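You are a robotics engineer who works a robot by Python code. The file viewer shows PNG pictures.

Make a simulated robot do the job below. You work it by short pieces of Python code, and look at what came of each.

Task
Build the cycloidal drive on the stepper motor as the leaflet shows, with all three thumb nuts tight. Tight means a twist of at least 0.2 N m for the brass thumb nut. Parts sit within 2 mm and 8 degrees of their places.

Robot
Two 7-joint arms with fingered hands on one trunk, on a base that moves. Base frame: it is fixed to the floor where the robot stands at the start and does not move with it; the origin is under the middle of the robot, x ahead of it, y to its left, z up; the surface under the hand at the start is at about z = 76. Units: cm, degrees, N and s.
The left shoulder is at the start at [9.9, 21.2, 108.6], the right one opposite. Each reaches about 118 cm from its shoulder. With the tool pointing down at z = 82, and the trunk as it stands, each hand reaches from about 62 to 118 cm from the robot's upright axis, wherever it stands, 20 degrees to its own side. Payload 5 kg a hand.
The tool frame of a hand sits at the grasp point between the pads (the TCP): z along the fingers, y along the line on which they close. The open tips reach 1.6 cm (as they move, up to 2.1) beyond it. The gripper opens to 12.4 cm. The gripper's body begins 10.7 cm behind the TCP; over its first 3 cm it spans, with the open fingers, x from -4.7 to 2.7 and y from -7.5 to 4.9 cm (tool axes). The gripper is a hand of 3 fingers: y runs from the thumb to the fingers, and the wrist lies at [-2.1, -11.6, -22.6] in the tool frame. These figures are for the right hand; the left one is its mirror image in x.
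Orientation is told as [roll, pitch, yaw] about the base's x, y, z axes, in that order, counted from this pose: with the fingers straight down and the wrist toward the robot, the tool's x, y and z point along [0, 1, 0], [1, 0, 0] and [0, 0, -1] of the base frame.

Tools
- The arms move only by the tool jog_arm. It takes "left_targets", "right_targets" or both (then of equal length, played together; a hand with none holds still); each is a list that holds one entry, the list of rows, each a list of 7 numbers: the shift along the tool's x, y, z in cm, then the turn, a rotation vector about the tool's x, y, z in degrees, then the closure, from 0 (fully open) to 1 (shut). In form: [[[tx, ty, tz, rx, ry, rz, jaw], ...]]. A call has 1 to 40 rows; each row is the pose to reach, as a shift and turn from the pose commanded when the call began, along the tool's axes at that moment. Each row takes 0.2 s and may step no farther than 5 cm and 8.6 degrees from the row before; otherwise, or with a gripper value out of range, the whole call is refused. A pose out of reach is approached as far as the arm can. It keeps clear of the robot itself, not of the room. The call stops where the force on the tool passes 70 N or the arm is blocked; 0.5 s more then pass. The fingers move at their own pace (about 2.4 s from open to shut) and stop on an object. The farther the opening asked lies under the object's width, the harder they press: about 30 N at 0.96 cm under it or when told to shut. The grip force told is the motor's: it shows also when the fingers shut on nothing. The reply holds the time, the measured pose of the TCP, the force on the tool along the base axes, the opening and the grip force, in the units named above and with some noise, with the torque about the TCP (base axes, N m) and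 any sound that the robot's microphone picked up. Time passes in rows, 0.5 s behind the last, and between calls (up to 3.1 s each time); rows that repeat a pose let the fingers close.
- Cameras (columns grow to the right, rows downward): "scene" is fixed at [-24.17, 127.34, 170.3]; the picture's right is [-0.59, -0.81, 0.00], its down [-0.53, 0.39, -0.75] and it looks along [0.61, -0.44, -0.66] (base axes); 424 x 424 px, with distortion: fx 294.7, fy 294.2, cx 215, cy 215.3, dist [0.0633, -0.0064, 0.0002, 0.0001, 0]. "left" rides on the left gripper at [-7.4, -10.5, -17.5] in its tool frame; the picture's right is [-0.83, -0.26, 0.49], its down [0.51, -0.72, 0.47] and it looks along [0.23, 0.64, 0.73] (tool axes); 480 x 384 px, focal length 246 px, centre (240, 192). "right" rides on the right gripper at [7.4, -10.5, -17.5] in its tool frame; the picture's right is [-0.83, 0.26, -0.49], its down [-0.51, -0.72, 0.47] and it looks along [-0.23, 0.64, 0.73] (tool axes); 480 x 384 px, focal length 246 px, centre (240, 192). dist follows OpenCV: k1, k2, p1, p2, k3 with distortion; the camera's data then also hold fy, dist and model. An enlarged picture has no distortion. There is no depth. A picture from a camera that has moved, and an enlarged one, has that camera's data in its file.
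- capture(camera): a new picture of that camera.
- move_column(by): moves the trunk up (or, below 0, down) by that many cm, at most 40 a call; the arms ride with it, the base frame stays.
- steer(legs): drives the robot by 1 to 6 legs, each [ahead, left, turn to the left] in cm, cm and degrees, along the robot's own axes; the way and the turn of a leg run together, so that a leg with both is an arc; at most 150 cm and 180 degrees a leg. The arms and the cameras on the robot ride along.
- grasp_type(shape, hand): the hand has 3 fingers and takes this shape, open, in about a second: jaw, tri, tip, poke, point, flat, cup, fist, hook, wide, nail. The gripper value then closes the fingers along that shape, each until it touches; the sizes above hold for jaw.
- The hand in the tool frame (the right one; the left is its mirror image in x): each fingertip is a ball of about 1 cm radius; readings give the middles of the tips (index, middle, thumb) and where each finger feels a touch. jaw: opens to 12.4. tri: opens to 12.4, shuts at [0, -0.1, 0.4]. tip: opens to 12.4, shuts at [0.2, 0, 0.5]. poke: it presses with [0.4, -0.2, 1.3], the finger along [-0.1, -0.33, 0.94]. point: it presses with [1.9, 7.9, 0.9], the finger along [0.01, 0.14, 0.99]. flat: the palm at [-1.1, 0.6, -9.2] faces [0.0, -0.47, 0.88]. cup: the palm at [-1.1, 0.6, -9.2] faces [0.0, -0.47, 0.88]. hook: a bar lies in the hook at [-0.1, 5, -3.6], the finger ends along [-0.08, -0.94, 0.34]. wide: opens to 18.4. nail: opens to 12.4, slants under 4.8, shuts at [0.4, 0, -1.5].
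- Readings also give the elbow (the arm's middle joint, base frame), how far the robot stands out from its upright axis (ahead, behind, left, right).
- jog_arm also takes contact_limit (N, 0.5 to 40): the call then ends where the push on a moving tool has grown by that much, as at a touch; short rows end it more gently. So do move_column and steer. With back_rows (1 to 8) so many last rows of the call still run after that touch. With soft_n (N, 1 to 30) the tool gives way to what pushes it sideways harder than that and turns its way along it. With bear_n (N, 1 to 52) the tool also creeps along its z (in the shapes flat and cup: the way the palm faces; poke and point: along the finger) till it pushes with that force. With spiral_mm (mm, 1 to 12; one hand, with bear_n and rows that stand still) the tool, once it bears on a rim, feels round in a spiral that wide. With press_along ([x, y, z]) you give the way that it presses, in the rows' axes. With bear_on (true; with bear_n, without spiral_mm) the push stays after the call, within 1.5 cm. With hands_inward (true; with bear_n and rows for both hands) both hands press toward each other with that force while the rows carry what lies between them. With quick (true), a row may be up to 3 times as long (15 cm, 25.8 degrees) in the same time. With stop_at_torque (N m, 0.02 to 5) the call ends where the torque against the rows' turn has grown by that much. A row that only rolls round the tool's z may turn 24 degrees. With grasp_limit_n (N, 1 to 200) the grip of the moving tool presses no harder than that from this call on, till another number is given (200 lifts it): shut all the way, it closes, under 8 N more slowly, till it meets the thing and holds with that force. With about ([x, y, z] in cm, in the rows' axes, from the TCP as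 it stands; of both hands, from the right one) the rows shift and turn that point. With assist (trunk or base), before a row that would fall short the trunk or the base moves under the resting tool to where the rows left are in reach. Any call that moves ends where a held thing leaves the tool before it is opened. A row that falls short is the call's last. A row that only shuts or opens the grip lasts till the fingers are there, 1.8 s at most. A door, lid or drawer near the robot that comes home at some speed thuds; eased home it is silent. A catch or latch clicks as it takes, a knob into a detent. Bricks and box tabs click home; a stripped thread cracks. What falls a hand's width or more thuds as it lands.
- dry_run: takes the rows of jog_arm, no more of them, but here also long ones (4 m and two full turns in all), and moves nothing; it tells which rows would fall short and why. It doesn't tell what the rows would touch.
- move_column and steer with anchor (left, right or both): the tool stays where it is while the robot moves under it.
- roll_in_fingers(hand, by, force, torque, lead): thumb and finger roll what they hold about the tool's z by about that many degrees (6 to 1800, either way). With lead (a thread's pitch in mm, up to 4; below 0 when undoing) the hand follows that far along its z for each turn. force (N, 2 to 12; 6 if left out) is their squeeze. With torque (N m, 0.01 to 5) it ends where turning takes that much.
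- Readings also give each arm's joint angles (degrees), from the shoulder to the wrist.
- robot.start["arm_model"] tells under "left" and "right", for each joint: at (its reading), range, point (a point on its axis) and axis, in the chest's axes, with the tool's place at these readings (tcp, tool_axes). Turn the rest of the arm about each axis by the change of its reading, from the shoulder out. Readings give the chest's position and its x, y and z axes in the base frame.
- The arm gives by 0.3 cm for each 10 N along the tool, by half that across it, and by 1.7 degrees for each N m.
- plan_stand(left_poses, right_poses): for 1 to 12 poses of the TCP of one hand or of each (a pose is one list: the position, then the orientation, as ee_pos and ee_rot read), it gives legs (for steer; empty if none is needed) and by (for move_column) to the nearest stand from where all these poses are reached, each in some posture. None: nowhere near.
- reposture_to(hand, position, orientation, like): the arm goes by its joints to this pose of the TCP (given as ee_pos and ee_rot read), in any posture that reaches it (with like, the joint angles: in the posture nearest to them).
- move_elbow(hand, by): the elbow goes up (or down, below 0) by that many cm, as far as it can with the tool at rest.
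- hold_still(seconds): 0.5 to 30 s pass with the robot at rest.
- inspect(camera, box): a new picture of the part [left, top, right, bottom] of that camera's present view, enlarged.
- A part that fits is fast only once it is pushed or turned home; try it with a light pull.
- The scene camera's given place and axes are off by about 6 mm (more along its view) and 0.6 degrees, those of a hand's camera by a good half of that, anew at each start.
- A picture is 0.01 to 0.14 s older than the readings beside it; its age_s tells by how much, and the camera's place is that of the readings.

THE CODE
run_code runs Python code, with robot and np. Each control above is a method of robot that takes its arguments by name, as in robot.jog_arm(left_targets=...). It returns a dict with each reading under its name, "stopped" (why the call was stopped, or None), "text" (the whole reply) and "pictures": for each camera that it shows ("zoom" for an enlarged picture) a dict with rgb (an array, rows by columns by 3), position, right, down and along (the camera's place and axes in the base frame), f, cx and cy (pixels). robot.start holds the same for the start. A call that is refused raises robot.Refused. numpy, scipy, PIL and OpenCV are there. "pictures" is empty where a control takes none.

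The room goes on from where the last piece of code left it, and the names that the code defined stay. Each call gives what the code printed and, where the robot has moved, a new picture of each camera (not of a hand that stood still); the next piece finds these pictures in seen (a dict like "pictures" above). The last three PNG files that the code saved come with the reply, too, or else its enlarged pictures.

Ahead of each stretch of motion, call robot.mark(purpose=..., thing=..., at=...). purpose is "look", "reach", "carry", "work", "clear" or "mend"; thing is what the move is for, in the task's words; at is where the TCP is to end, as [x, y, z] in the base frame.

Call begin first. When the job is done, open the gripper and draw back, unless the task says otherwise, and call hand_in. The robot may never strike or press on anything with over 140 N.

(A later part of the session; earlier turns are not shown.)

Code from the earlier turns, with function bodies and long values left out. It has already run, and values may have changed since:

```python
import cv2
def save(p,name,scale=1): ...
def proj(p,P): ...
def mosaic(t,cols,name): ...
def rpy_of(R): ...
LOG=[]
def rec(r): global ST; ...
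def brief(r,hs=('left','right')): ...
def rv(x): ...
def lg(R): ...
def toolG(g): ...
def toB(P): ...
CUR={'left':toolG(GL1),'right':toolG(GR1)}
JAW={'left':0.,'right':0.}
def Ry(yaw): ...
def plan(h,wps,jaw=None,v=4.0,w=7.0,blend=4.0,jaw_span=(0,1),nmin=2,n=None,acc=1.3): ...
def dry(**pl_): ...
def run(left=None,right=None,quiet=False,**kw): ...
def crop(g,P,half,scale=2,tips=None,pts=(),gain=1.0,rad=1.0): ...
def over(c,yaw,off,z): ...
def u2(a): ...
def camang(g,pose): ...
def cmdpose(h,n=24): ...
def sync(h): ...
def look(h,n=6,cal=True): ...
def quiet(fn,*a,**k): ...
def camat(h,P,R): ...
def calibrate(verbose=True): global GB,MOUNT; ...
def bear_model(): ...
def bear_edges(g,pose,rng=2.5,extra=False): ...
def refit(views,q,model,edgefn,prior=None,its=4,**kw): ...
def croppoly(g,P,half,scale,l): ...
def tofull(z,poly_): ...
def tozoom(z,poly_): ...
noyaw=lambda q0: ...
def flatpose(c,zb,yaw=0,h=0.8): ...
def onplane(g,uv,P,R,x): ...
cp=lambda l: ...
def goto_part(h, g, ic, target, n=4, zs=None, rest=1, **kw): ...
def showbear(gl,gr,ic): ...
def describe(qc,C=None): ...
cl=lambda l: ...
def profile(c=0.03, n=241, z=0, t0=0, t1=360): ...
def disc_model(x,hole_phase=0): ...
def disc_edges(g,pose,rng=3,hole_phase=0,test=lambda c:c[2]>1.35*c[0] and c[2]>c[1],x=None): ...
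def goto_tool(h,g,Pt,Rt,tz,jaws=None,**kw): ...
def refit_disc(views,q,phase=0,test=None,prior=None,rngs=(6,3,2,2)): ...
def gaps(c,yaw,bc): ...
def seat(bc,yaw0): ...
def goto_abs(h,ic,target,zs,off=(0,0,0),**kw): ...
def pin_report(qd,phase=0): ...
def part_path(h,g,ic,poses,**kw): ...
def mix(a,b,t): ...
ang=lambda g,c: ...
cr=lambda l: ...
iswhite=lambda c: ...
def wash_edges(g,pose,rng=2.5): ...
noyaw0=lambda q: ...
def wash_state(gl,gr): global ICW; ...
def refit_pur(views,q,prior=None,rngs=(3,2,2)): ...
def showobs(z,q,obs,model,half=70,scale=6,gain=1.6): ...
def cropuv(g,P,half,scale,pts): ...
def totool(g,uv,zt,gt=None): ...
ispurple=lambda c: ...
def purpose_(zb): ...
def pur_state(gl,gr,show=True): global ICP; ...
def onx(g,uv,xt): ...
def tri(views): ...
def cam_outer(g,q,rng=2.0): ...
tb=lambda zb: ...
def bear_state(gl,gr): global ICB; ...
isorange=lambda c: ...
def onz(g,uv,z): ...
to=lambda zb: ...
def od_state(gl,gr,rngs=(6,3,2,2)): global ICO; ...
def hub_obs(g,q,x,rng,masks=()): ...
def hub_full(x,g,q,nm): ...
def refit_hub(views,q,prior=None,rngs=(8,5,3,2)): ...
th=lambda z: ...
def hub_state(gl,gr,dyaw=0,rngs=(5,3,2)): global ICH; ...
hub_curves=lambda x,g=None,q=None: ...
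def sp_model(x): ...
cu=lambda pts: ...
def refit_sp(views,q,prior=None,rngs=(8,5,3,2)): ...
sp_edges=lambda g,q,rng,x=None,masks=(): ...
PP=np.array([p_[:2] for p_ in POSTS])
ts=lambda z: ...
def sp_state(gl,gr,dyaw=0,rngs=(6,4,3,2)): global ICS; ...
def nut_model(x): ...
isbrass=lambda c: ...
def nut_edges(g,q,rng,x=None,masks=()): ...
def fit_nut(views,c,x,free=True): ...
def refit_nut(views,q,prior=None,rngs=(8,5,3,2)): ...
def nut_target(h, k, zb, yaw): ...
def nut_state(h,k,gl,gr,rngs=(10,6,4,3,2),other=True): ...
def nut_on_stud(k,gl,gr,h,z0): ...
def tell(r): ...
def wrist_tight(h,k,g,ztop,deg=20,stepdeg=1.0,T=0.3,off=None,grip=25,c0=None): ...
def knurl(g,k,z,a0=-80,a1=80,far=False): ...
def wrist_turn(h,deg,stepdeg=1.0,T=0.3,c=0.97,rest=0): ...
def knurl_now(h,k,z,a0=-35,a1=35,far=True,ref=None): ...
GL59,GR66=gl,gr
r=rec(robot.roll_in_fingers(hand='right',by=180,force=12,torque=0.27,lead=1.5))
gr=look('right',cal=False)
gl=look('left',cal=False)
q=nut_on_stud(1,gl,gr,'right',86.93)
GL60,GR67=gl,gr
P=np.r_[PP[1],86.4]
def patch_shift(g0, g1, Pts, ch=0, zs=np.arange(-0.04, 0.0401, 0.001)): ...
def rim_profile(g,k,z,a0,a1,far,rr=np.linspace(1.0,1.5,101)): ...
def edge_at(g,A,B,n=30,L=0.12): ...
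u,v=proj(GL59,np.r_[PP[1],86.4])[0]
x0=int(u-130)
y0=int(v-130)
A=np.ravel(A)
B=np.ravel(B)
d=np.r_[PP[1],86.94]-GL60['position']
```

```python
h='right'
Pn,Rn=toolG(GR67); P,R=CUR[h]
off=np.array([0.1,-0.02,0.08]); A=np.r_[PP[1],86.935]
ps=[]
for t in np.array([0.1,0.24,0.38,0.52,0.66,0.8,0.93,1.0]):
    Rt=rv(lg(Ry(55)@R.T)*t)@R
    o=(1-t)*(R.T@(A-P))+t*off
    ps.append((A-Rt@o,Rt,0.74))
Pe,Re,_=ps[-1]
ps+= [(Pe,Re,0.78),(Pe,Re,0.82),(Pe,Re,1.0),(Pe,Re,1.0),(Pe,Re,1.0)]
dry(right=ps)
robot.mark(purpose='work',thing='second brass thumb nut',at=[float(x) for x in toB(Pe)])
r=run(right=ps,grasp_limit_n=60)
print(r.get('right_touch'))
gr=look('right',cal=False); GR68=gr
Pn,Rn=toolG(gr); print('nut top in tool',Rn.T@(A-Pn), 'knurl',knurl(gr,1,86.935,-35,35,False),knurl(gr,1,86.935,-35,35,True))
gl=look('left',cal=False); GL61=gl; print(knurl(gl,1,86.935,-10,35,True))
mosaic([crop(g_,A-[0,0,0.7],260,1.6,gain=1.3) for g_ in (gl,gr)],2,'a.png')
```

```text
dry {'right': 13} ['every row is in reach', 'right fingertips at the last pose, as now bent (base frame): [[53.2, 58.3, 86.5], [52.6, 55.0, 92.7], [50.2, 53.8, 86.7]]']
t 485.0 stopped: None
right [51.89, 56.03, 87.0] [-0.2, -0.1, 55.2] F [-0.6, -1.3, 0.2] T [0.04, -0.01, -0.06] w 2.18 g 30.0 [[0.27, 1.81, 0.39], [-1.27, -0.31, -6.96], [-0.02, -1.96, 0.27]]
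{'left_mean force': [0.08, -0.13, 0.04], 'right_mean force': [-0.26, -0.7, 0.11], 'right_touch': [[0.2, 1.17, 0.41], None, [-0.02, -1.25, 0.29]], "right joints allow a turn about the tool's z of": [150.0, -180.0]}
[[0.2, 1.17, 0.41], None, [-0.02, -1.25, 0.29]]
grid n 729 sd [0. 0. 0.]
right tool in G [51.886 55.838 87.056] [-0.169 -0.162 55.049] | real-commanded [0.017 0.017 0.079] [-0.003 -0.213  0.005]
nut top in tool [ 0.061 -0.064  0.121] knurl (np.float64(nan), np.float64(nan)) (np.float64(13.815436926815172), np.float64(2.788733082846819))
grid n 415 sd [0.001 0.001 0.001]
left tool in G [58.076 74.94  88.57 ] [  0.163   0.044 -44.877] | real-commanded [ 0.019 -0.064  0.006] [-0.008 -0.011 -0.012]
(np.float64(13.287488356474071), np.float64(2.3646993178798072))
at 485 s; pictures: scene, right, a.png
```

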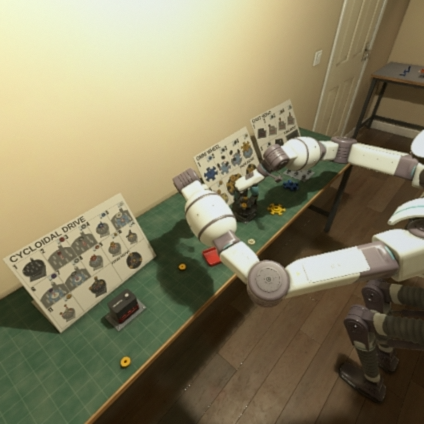

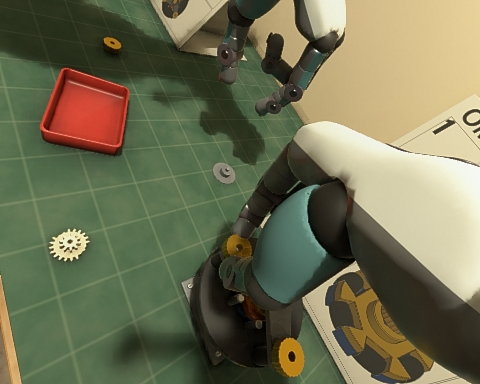

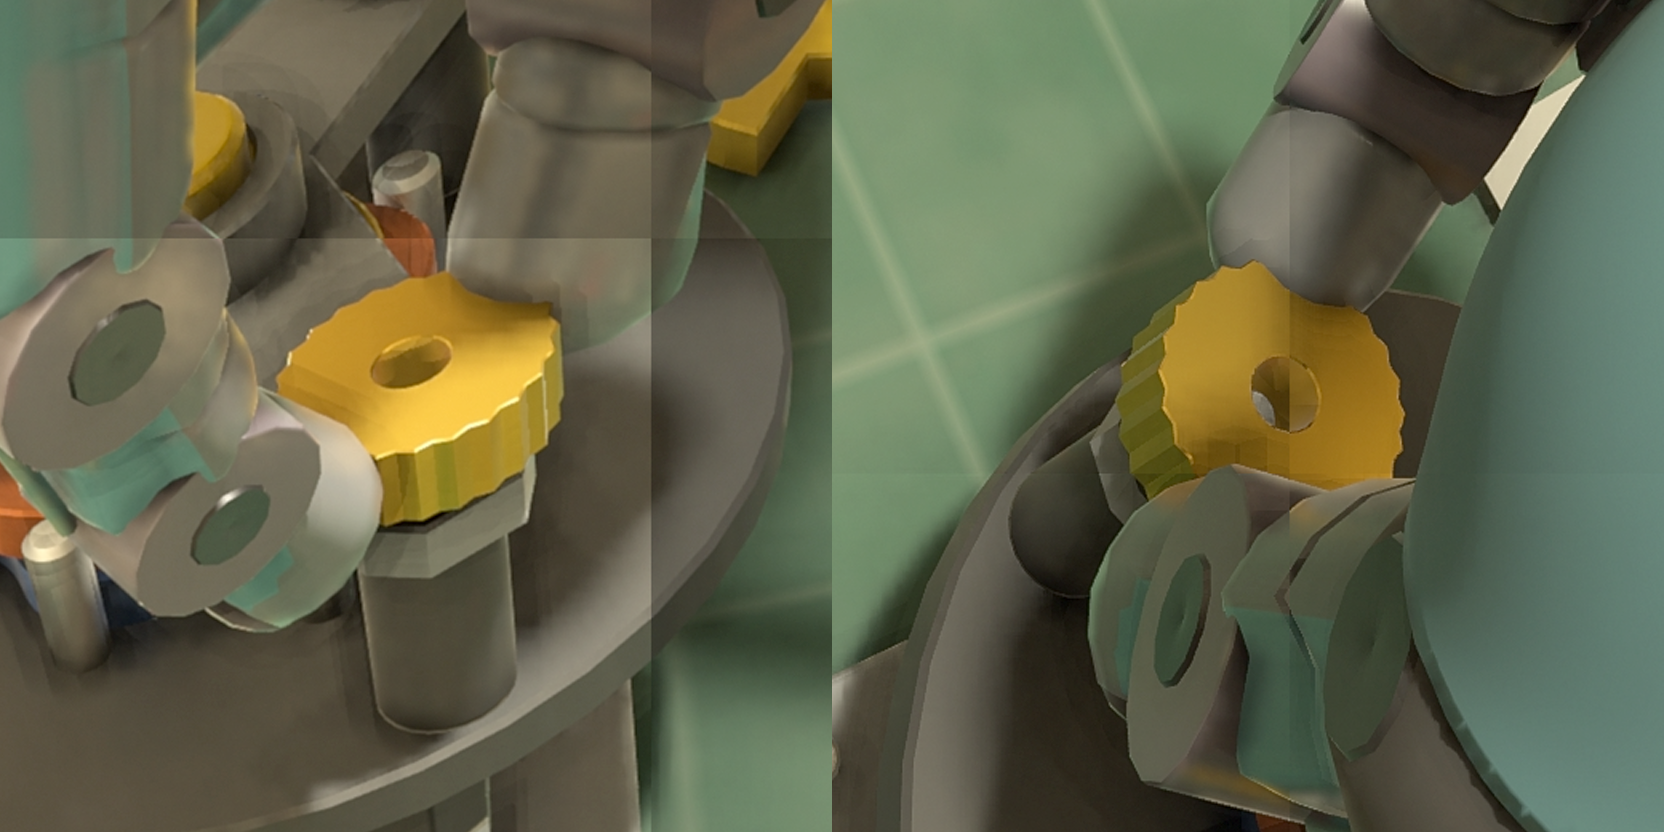

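```python
r=wrist_turn('right',14,stepdeg=1.0,T=0.32,c=1.0)
print(r['stopped'],r['right_ee_rot'],r['right_ft_torque'],r['right_contact_force'],r['right_gripper_force'],r.get('right_touch'),r['right_fingertips'])
c=robot.capture(camera='right'); print([k for k in c if k!='pictures'])
gr=look('right',cal=False); GR69=gr; gl=look('left',cal=False); GL62=gl
print(knurl(gr,1,86.935,-35,35,True),knurl(gl,1,86.935,-10,35,True))
mosaic([crop(g_,A-[0,0,0.7],260,1.6,gain=1.3) for g_ in (gl,gr)],2,'a.png')
```

```text
None [0.3, -0.2, 41.8] [0.01, 0.05, 0.15] [-1.1, 0.6, 2.6] 29.8 [[0.11, 1.21, 0.35], None, [-0.04, -1.27, 0.38]] [[0.19, 1.8, 0.31], [-1.3, -0.32, -7.15], [-0.02, -1.93, 0.39]]
['stopped', 'text', 'taken']
grid n 702 sd [0. 0. 0.]
right tool in G [51.865 55.844 87.022] [ 0.199 -0.186 41.77 ] | real-commanded [-0.006  0.064  0.059] [0.262 0.041 0.738]
grid n 419 sd [0.001 0.001 0.001]
left tool in G [58.053 74.953 88.578] [  0.168   0.033 -44.87 ] | real-commanded [ 0.006 -0.044  0.014] [-0.015 -0.032  0.01 ]
(np.float64(5.614043852611705), np.float64(1.7913047199550343)) (np.float64(6.981562540875147), np.float64(2.278911985750184))
at 488 s; pictures: scene, right, a.png
```

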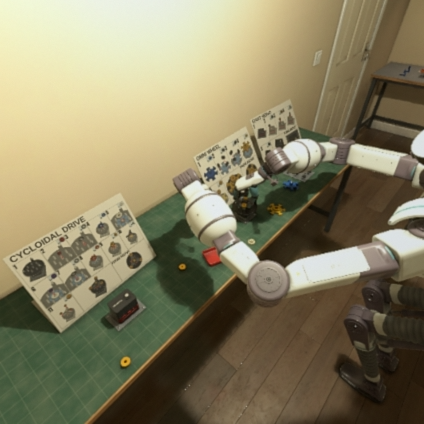

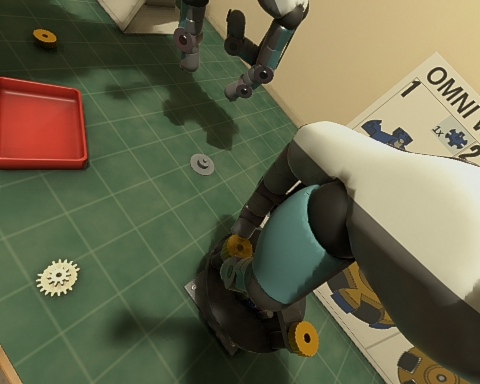

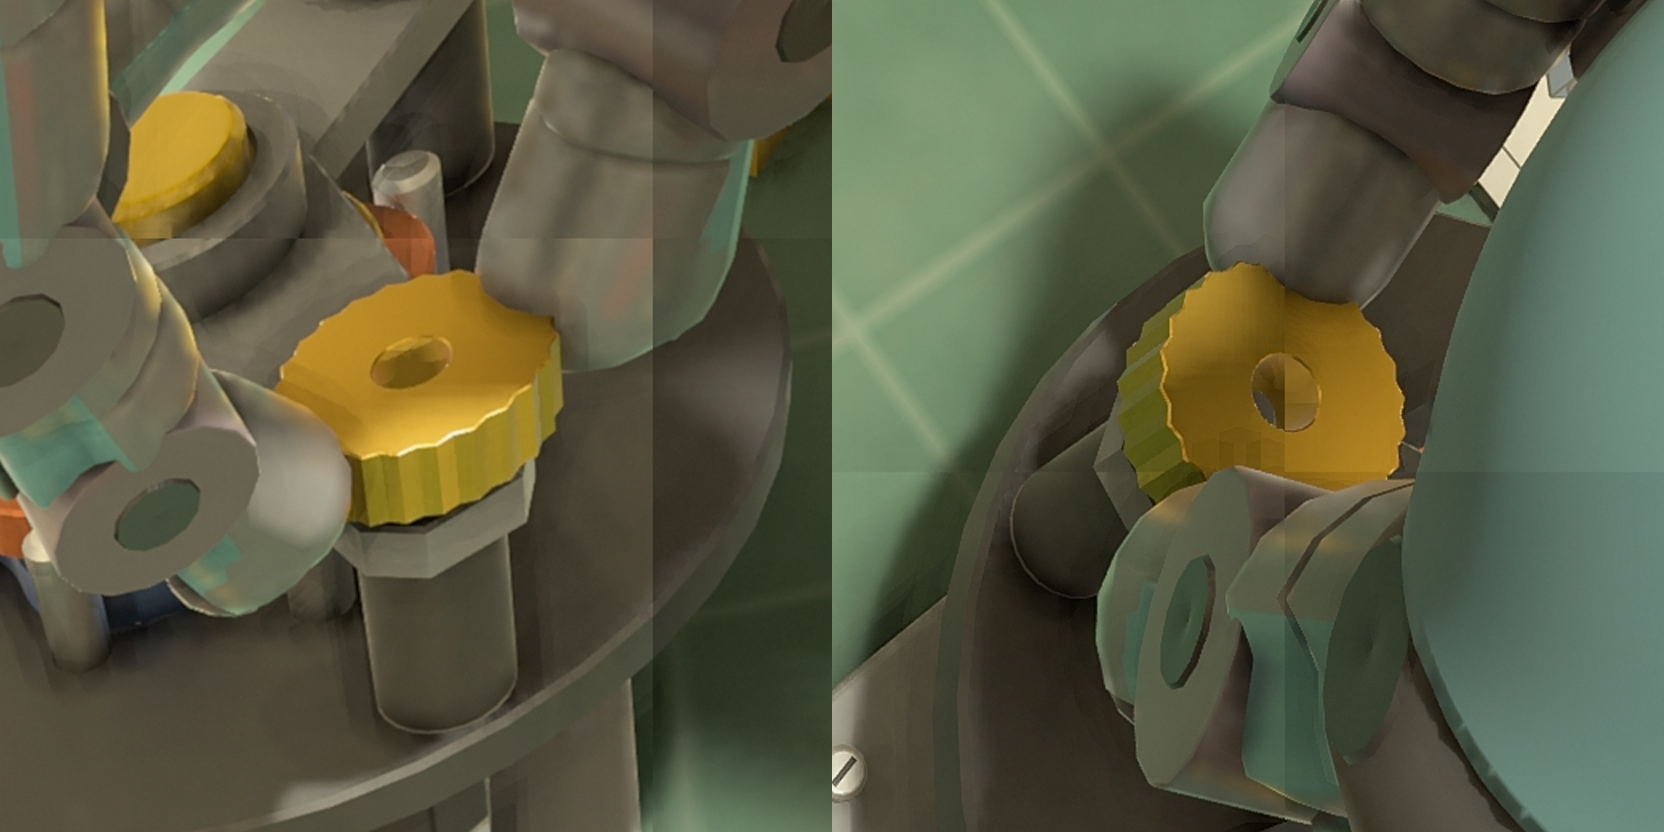

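```python
def kn(h,k,z=86.93,a=(-35,35),ao=(-10,35)):
    global gl,gr
    import io,contextlib
    with contextlib.redirect_stdout(io.StringIO()):
        gr=look('right',cal=False); gl=look('left',cal=False)
    g,go=(gl,gr) if h=='left' else (gr,gl)
    print('knurl own',np.round(knurl(g,k,z,*a,True),2),'other',np.round(knurl(go,k,z,*ao,True),2),'yaw',rpy_of(toolG(g)[1]))
    mosaic([crop(g_,np.r_[PP[k],z-0.7],260,1.6,gain=1.3) for g_ in (gl,gr)],2,'a.png')
def tq(r,h): print(r['time'],r['stopped'],r[h+'_ee_rot'],'T',r[h+'_ft_torque'],'F',r[h+'_contact_force'],r[h+'_gripper_force'],r.get(h+'_touch'),r[h+'_fingertips'])
r=wrist_turn('right',14,stepdeg=1.0,T=0.3,c=1.0); tq(r,'right'); kn('right',1)
```

```text
491.5 None [0.3, -0.2, 27.6] T [0.06, -0.05, 0.19] F [-0.7, -2.5, 2.5] 29.7 [[0.16, 1.16, 0.41], None, [0.08, -1.34, 0.34]] [[0.25, 1.85, 0.4], [-1.3, -0.32, -7.15], [0.13, -2.0, 0.27]]
knurl own [7.1  2.16] other [8.16 2.08] yaw [ 0.304 -0.181 27.38 ]
at 491 s; pictures: scene, right, a.png
```

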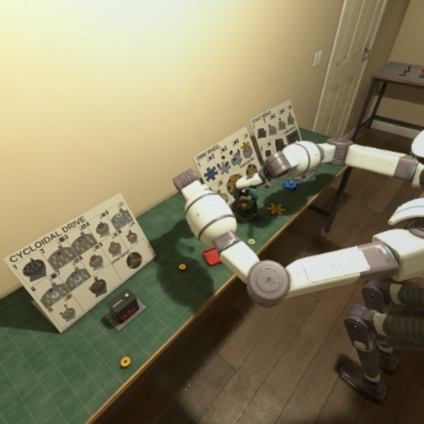

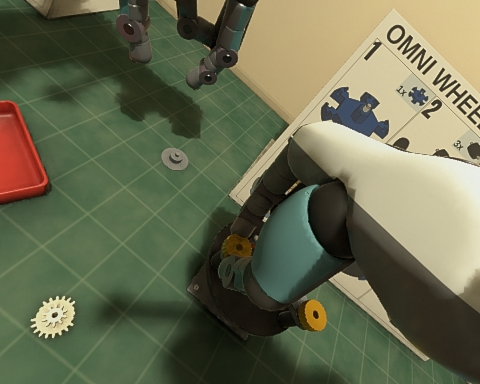

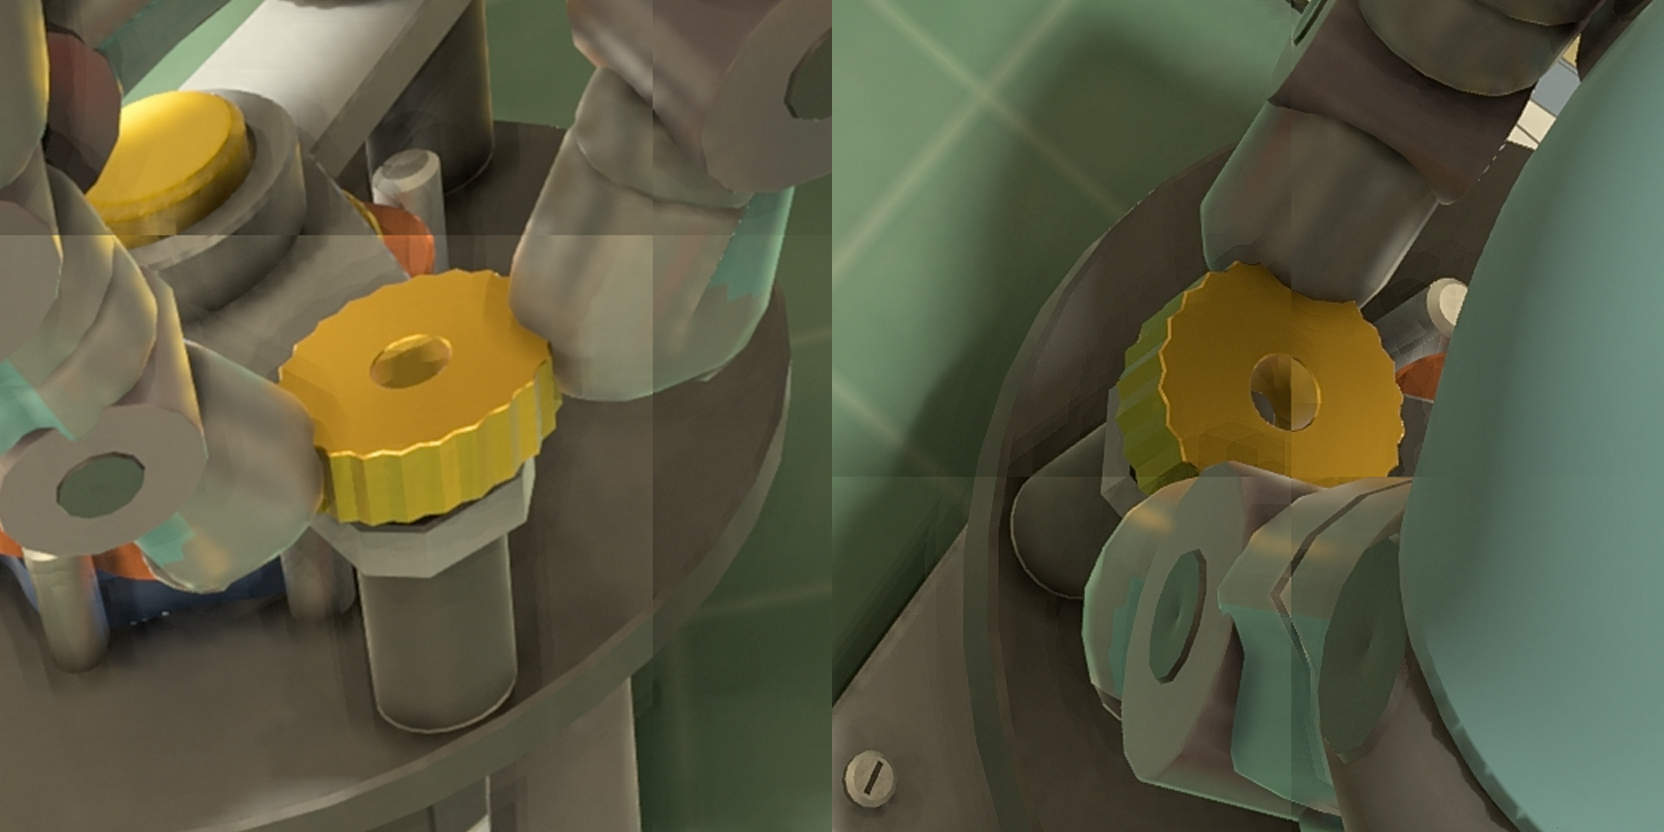

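```python
GL63,GR70=gl,gr
for g in (GL60,GL61,GL62,GL63):
    print([np.round(knurl(g,1,86.93,a0,a1,True),2)[0] for a0,a1 in ((-45,-15),(-30,0),(-15,15),(0,30),(15,45),(30,60))], rim_profile(g,1,86.94,10,40,True).round(4), edge_at(g,A_ if False else np.ravel(onz(GL59,np.array([x0+330/3.2,y0+762/3.2]),85.28)),np.ravel(onz(GL59,np.array([x0+430/3.2,y0+764/3.2]),85.28))).round(4))
mosaic([crop(g_,np.r_[PP[1],86.6],104,4,gain=1.3) for g_ in (GL60,GL61,GL62,GL63)],2,'a.png')
```

```text
[np.float64(13.15), np.float64(14.03), np.float64(13.96), np.float64(13.22), np.float64(13.08), np.float64(13.09)] 1.1999 0.0002
[np.float64(14.38), np.float64(14.85), np.float64(13.84), np.float64(13.41), np.float64(13.38), np.float64(13.57)] 1.2004 0.0009
[np.float64(3.93), np.float64(7.33), np.float64(6.97), np.float64(7.23), np.float64(7.07), np.float64(7.16)] 1.1986 0.0005
[np.float64(8.46), np.float64(8.69), np.float64(8.2), np.float64(8.25), np.float64(8.12), np.float64(8.31)] 1.1971 0.0012
at 491 s; pictures: a.png
```

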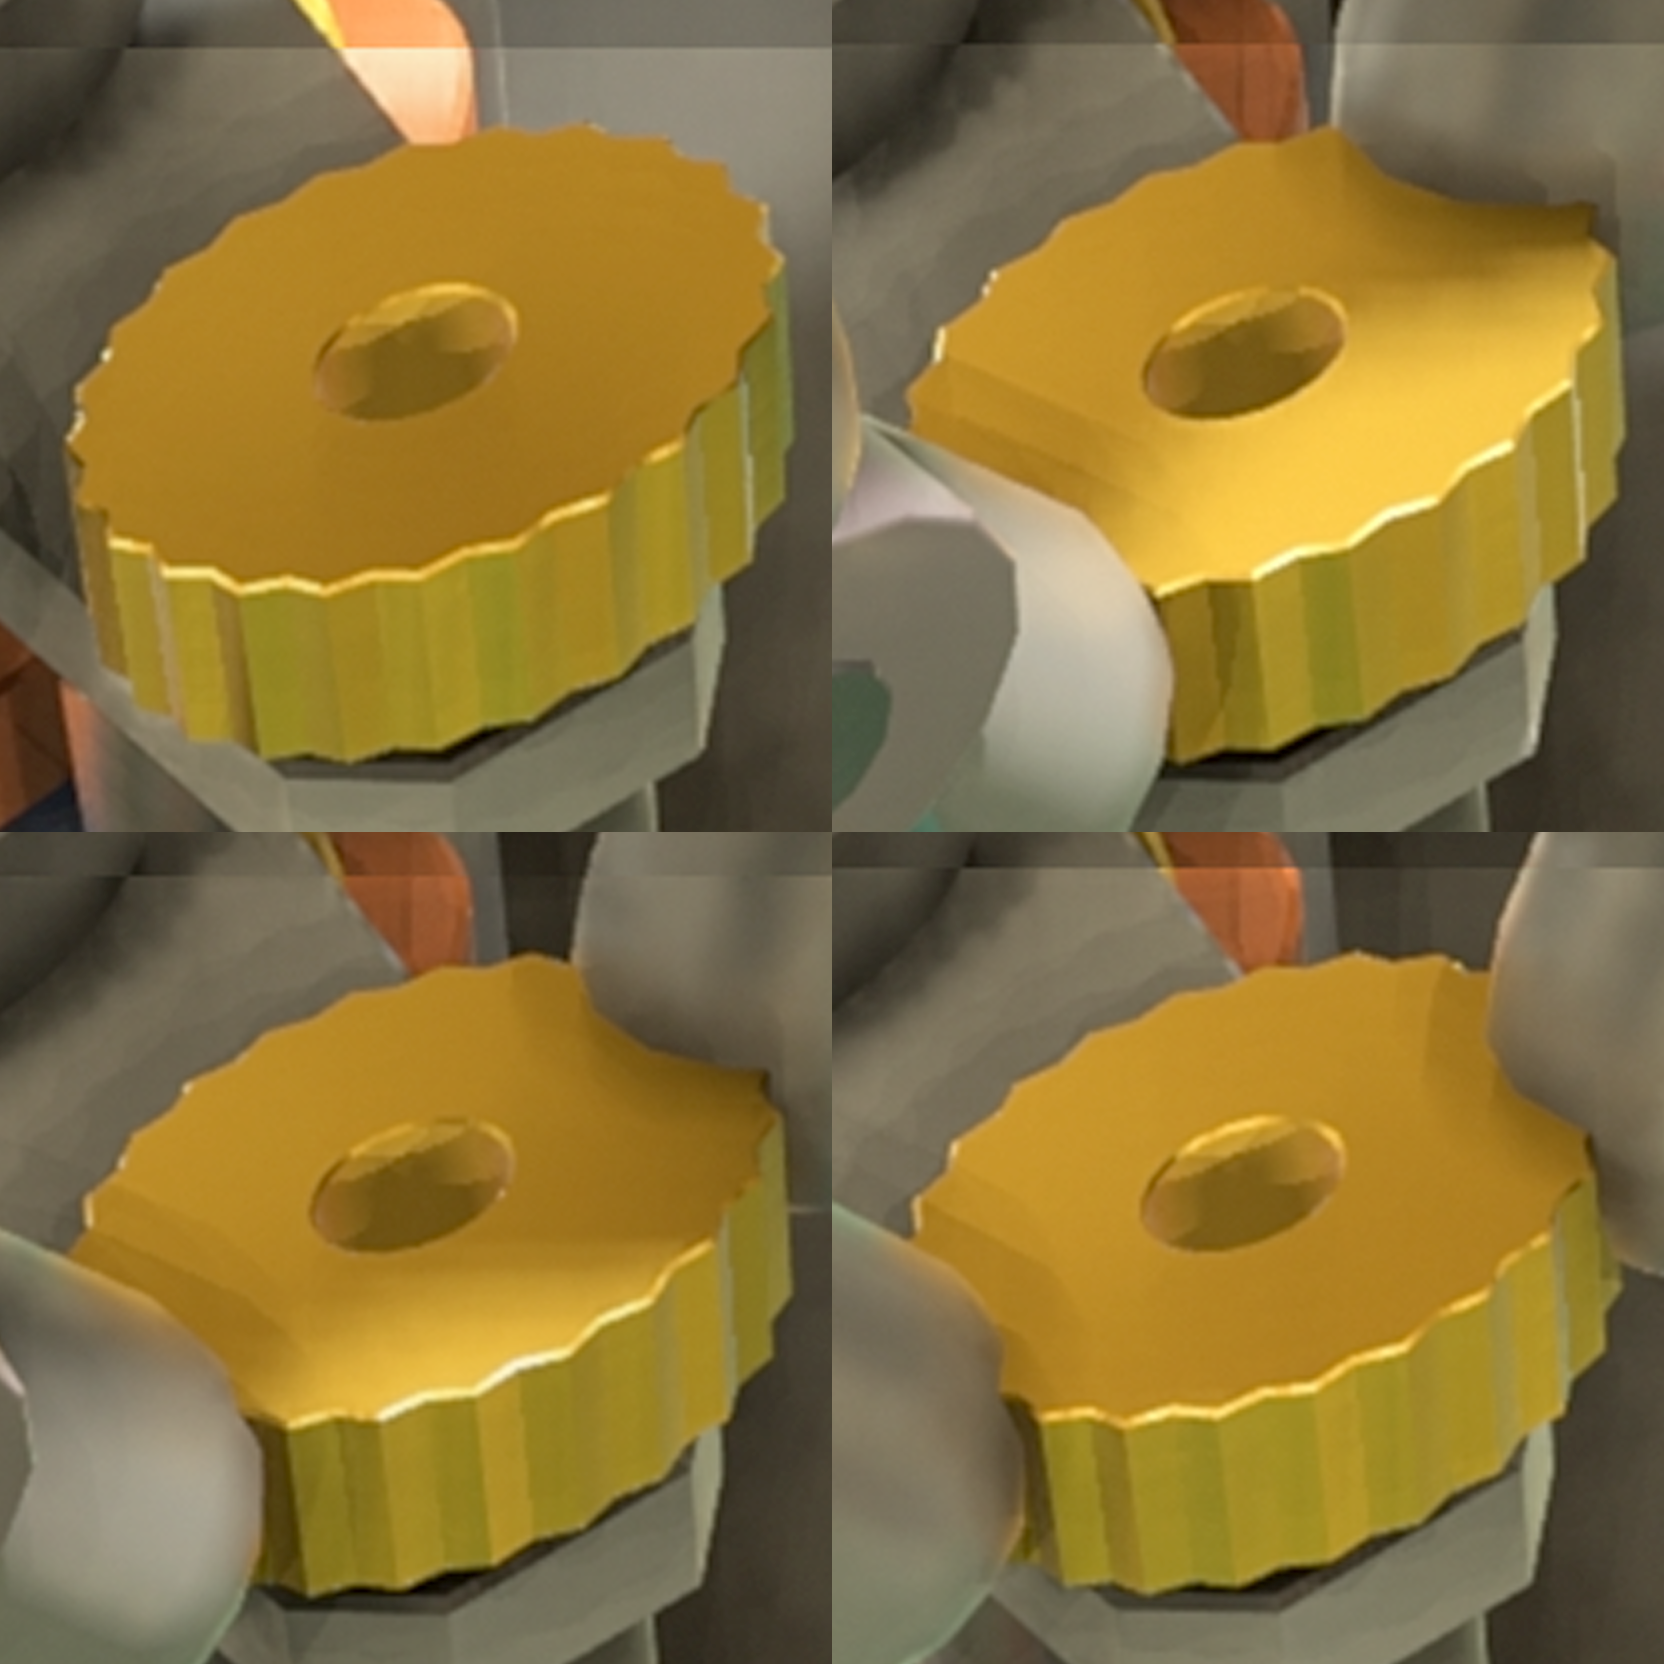

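```python
r=wrist_turn('right',10,stepdeg=1.0,T=0.3,c=1.0); tq(r,'right'); kn('right',1,ao=(0,45)); GL64,GR71=gl,gr; print(rim_profile(gl,1,86.94,10,40,True).round(4))
```

```text
493.9 None [0.7, 0.0, 17.9] T [0.08, 0.05, 0.17] F [-10.9, 28.5, 1.9] 0.2 [[-0.1, 0.58, 0.2], None, [-0.4, -0.38, 0.36]] [[0.47, 0.49, 0.26], [-1.23, -0.4, -5.82], [0.29, -1.08, 0.41]]
knurl own [nan nan] other [5.03 1.52] yaw [ 0.595  0.016 17.737]
1.2097
at 494 s; pictures: scene, right, a.png
```

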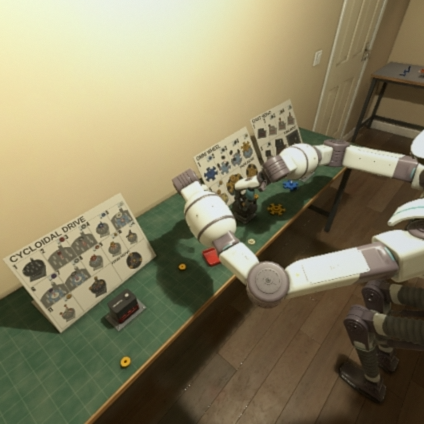

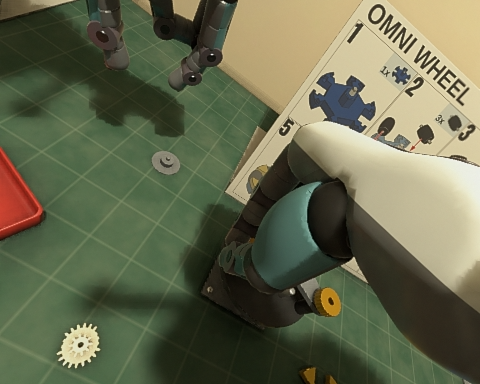

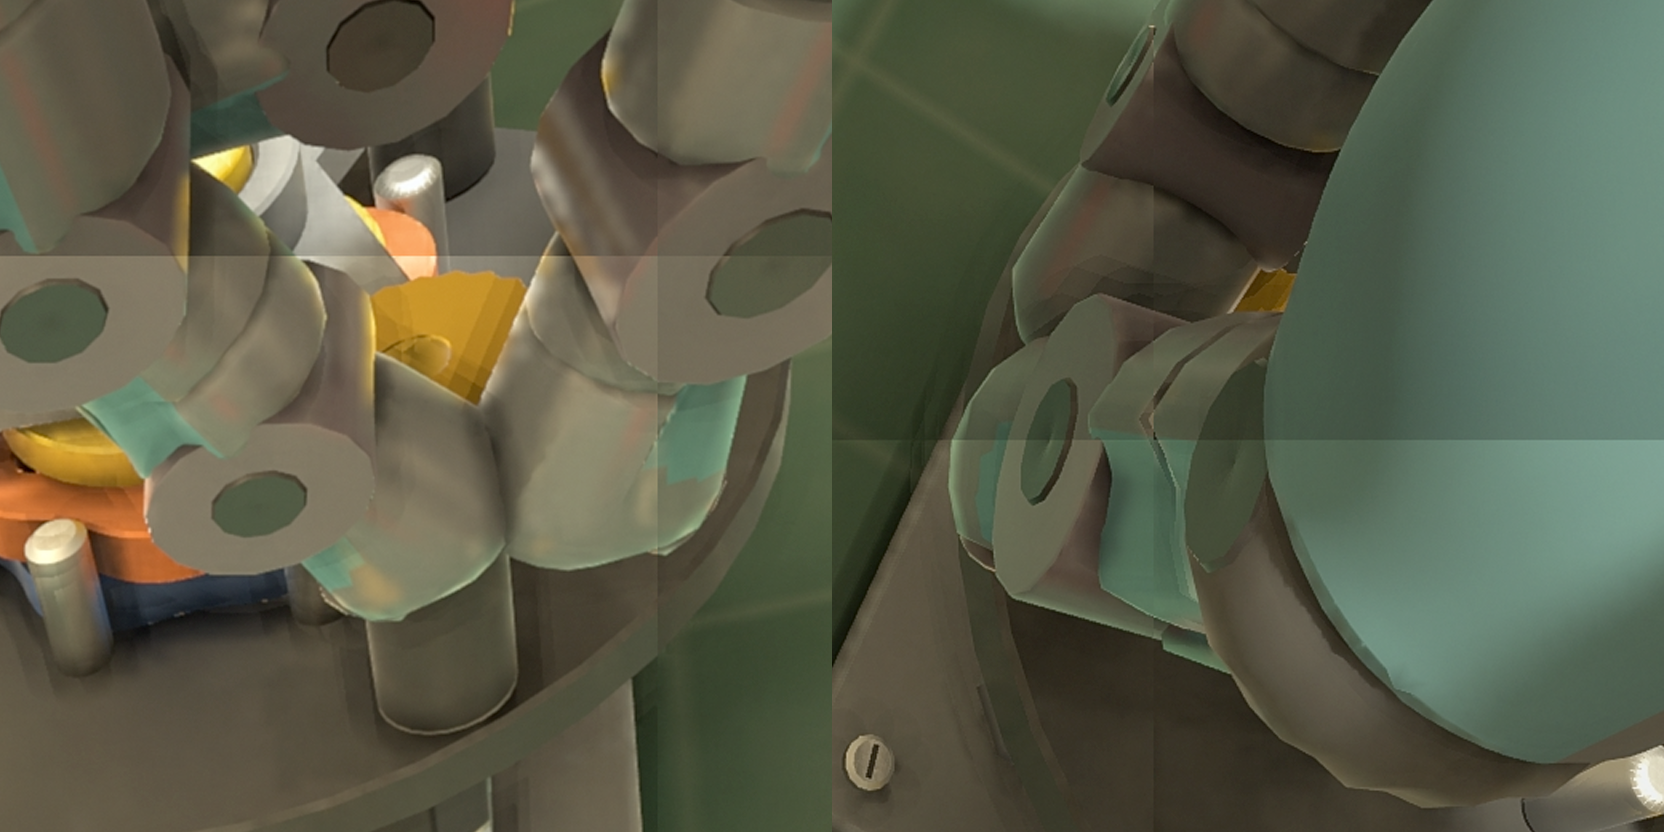

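```python
print(ST['text'])
Pn,Rn=toolG(gr); print('nut top in tool',Rn.T@(np.r_[PP[1],86.93]-Pn),'CUR',CUR['right'][0],'real',Pn)
save(robot.capture(camera='right')['pictures']['right'],'a.png',2)
```

```text
time: 493.9
left_ee_pos: [57.76, 75.49, 88.55]
left_ee_rot: [0.0, -0.1, -44.7]
left_contact_force: [-0.1, 0.6, -0.2]
left_ft_torque: [0.03, 0.0, 0.03]
left_width: 3.79
left_gripper_force: 0.0
left_shape: tip
left_fingertips: [[-0.11, 2.8, 0.5], [1.27, -0.4, -5.72], [-0.03, -2.89, 0.25]]
left_joint angles: [107.4, 55.6, -54.1, 78.3, 98.0, -77.6, -39.0]
left_elbow: [8.26, 85.06, 99.67]
right_ee_pos: [51.04, 57.42, 87.02]
right_ee_rot: [0.7, 0.0, 17.9]
right_contact_force: [-10.9, 28.5, 1.9]
right_ft_torque: [0.08, 0.05, 0.17]
right_width: 0.16
right_gripper_force: 0.2
right_shape: tip
right_fingertips: [[0.47, 0.49, 0.26], [-1.23, -0.4, -5.82], [0.29, -1.08, 0.41]]
right_touch: [[-0.1, 0.58, 0.2], -, [-0.4, -0.38, 0.36]]
right_joint angles: [117.6, 7.5, -77.0, 96.7, 45.6, -94.6, 76.2]
right_elbow: [44.5, 8.07, 100.54]
right joints allow a turn about the tool's z of: [120.0, -220.0]
trunk travel left (down, up): [-26.1, 30.2]
robot x, y, heading: [-16.66, 19.27, 12.0]
stands out: [90.2, 29.9, 68.1, 30.6]
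chest position: [-8.6, 21.29, 108.42]
chest axes: [[0.783, 0.1679, -0.599], [-0.2117, 0.9773, -0.0028], [0.5849, 0.129, 0.8007]]
nut top in tool [-1.331  0.294  0.131] CUR [51.834 55.778 86.967] real [51.115 56.997 87.075]
at 494 s; pictures: a.png
```

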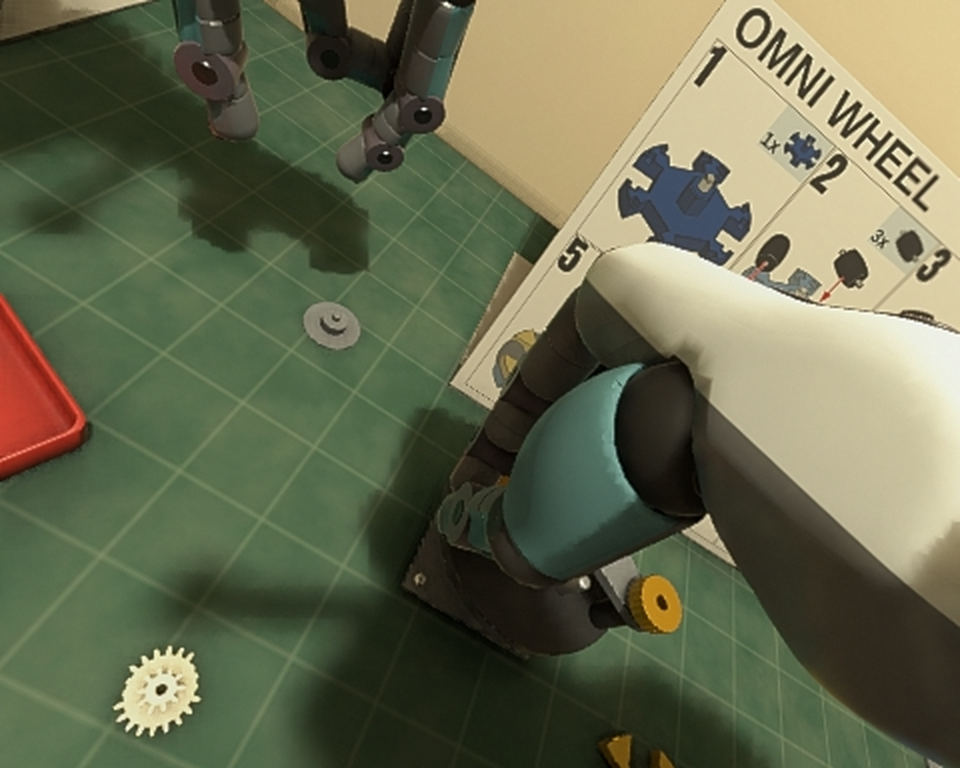

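```python
seen_=set()
for r in LOG:
    for h in ('left','right'):
        if h+'_shape' in r and r[h+'_shape'] in ('tri','jaw','wide'):
            key=(h,r[h+'_shape'],round(r[h+'_width'],0))
            if key not in seen_:
                seen_.add(key); print(r['time'],key,r[h+'_width'],r[h+'_gripper_force'],r[h+'_fingertips'],r.get(h+'_touch'))
save(robot.capture(camera='left')['pictures']['left'],'a.png',2)
```

```text
2.9 ('left', 'jaw', 12.0) 12.36 0.1 [[-0.9, 7.07, 0.46], [1.62, 7.14, 0.52], [-0.04, -7.18, 0.19]] None
2.9 ('right', 'jaw', 12.0) 12.38 0.1 [[0.93, 7.18, 0.43], [-1.61, 7.19, 0.5], [-0.04, -7.21, 0.24]] None
at 494 s; pictures: a.png
```

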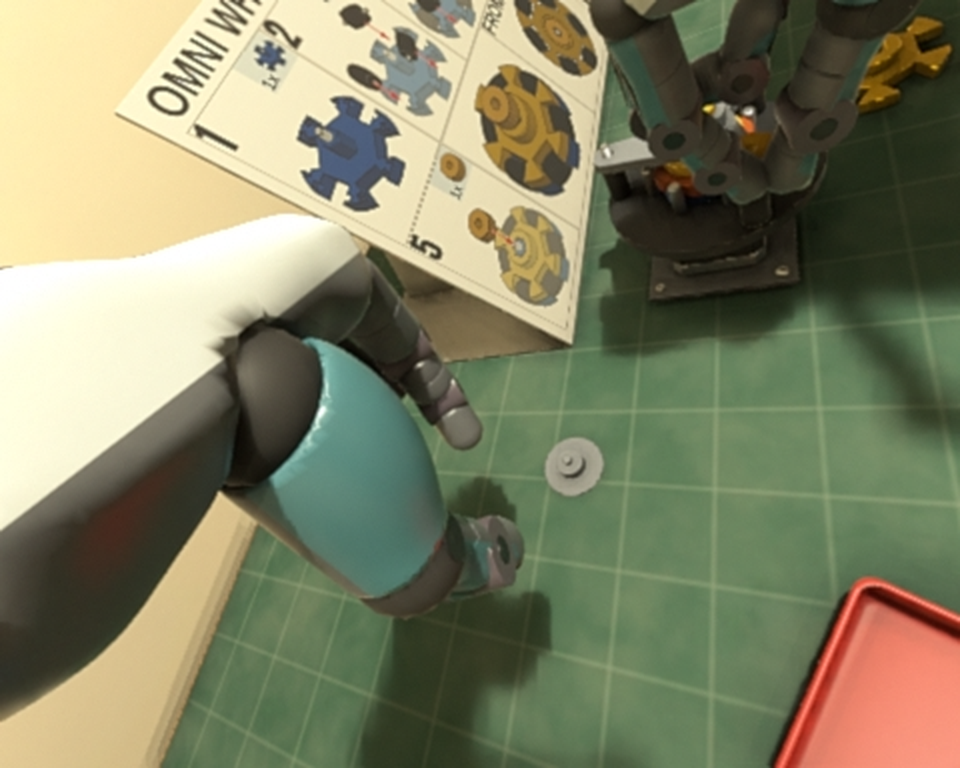

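```python
h='right'; P,R=CUR[h]; u=np.array([-0.45,0.89,0])
ps=[(P+u*0.9,R,1.0),(P+u*1.7,R,1.0),(P+u*1.9+[0,0,0.5],R,0.95)]
CUR_keep=CUR[h]; CUR[h]=(ps[-1][0],R); JAW[h]=0.95
ps+=plan(h,[(P+u*1.7+[0,0,2.6],25),(over(PP[1],62,(0,0),90.3),62)],jaw=0.55,v=2.0,w=7,blend=1.5,acc=0.8)
CUR[h]=CUR_keep; JAW[h]=1.0
dry(right=ps)
robot.mark(purpose='mend',thing='second brass thumb nut',at=[float(x) for x in toB(ps[-1][0])])
r=run(right=ps)
r=rec(robot.grasp_type(shape='tri',hand='right')); JAW['right']=0.0; brief(r,('right',))
kn('right',1,ao=(0,45)); GL65,GR72=gl,gr; print(rim_profile(gl,1,86.94,10,40,True).round(4))
```

```text
dry {'right': 12} ['every row is in reach', 'right fingertips at the last pose, as now bent (base frame): [[51.5, 56.8, 90.0], [52.7, 55.1, 96.1], [50.9, 55.3, 89.9]]']
t 496.8 stopped: None
right [51.69, 56.16, 90.22] [-0.1, 0.0, 62.0] F [0.2, 1.8, 0.7] T [0.01, 0.0, 0.0] w 4.59 g 0.0 [[0.04, 3.41, 0.47], [-1.26, -0.33, -5.72], [-0.03, -3.45, 0.36]]
{"right joints allow a turn about the tool's z of": [170.0, -170.0]}
t 497.7 stopped: None
right [51.68, 56.18, 90.22] [-0.1, 0.0, 62.0] F [-0.1, -0.5, -1.0] T [-0.02, 0.01, 0.0] w 11.83 g 0.1 [[1.2, 7.14, 0.37], [-1.31, 6.46, 0.46], [0.01, -7.21, 0.23]]
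knurl own [8.59 2.4 ] other [8.63 2.53] yaw [-0.106  0.027 61.846]
1.1952
at 498 s; pictures: scene, right, a.png
```

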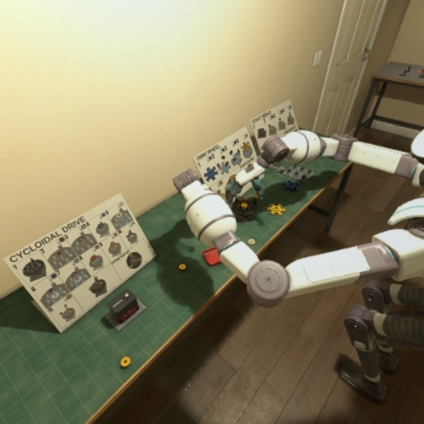

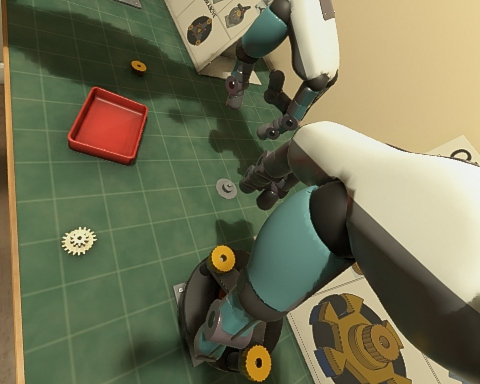

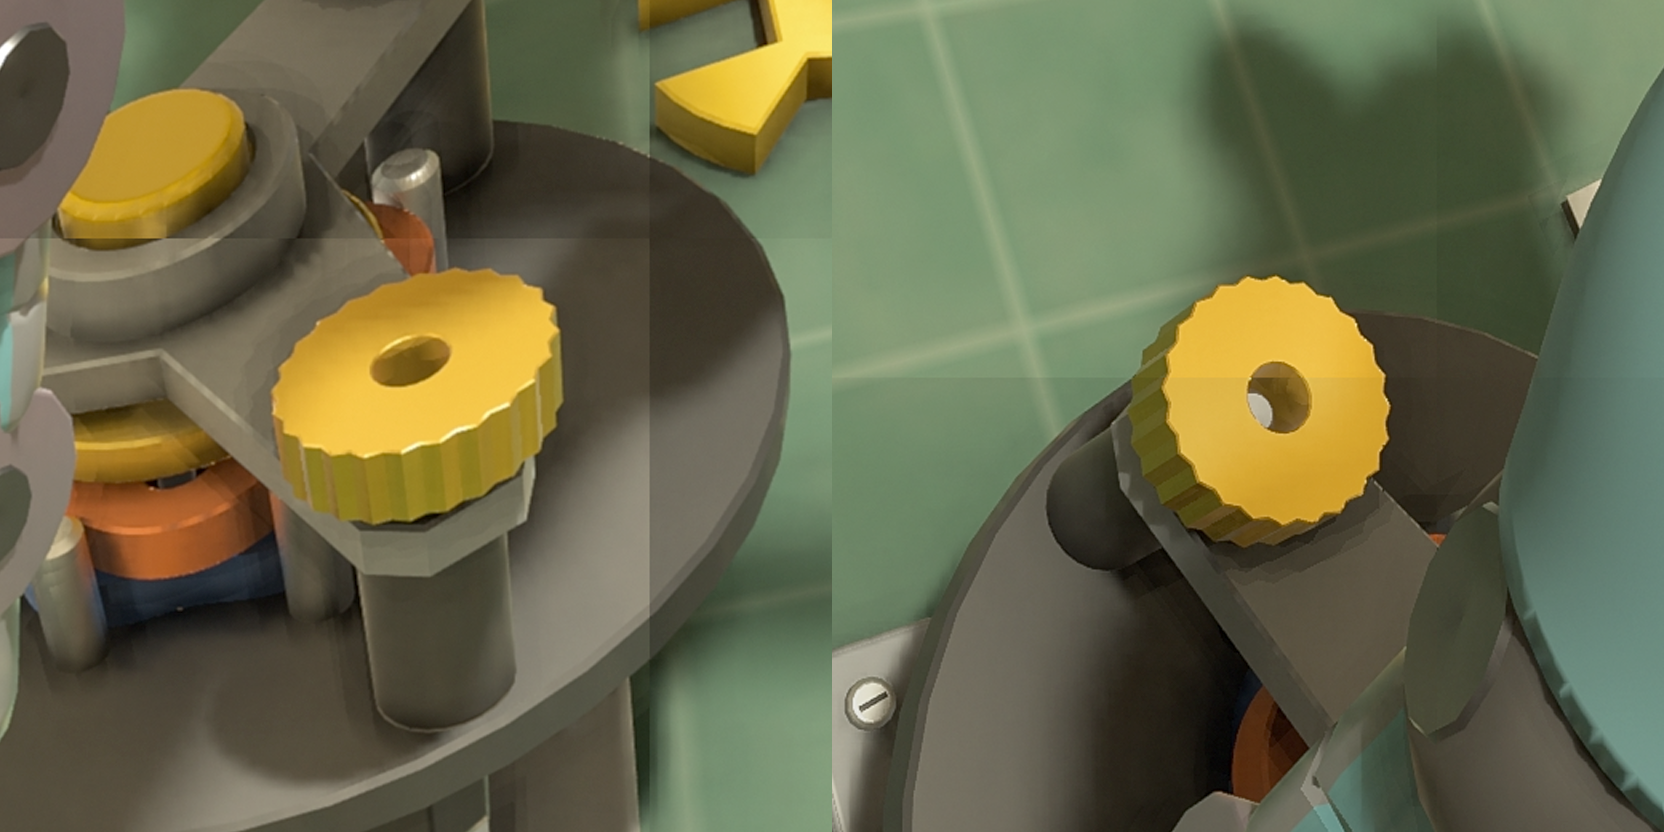

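```python
h='right'; tgt=over(PP[1],70,(0,-0.1),87.13)
ps=plan(h,[(tgt+[0,0,1.5],70),(tgt,70)],jaw=0.66,v=0.9,w=3,blend=1.0,jaw_span=(0,0.8),acc=0.45,n=9)
dry(right=ps)
robot.mark(purpose='reach',thing='second brass thumb nut',at=[float(x) for x in toB(tgt)])
r=run(right=ps+[ps[-1]],contact_limit=4); print(r.get('right_touch'))
kn('right',1,ao=(0,45)); Pn,Rn=toolG(gr); print('nut top in tool',Rn.T@(np.r_[PP[1],86.93]-Pn))
```

```text
dry {'right': 9} ['every row is in reach', 'right fingertips at the last pose, as now bent (base frame): [[53.0, 63.3, 86.7], [55.2, 61.8, 86.6], [49.3, 49.4, 86.9]]']
t 500.2 stopped: None
right [51.73, 56.28, 87.13] [0.0, 0.0, 70.0] F [1.1, 0.2, -0.7] T [-0.02, -0.02, 0.01] w 4.32 g 0.1 [[1.09, 3.0, 0.52], [-1.21, 3.07, 0.43], [-0.06, -3.18, 0.29]]
{"right joints allow a turn about the tool's z of": [170.0, -170.0]}
None
knurl own [8.55 2.34] other [11.43  2.24] yaw [ 0.121 -0.025 69.793]
nut top in tool [-0.09  -0.173  0.204]
at 500 s; pictures: scene, right, a.png
```

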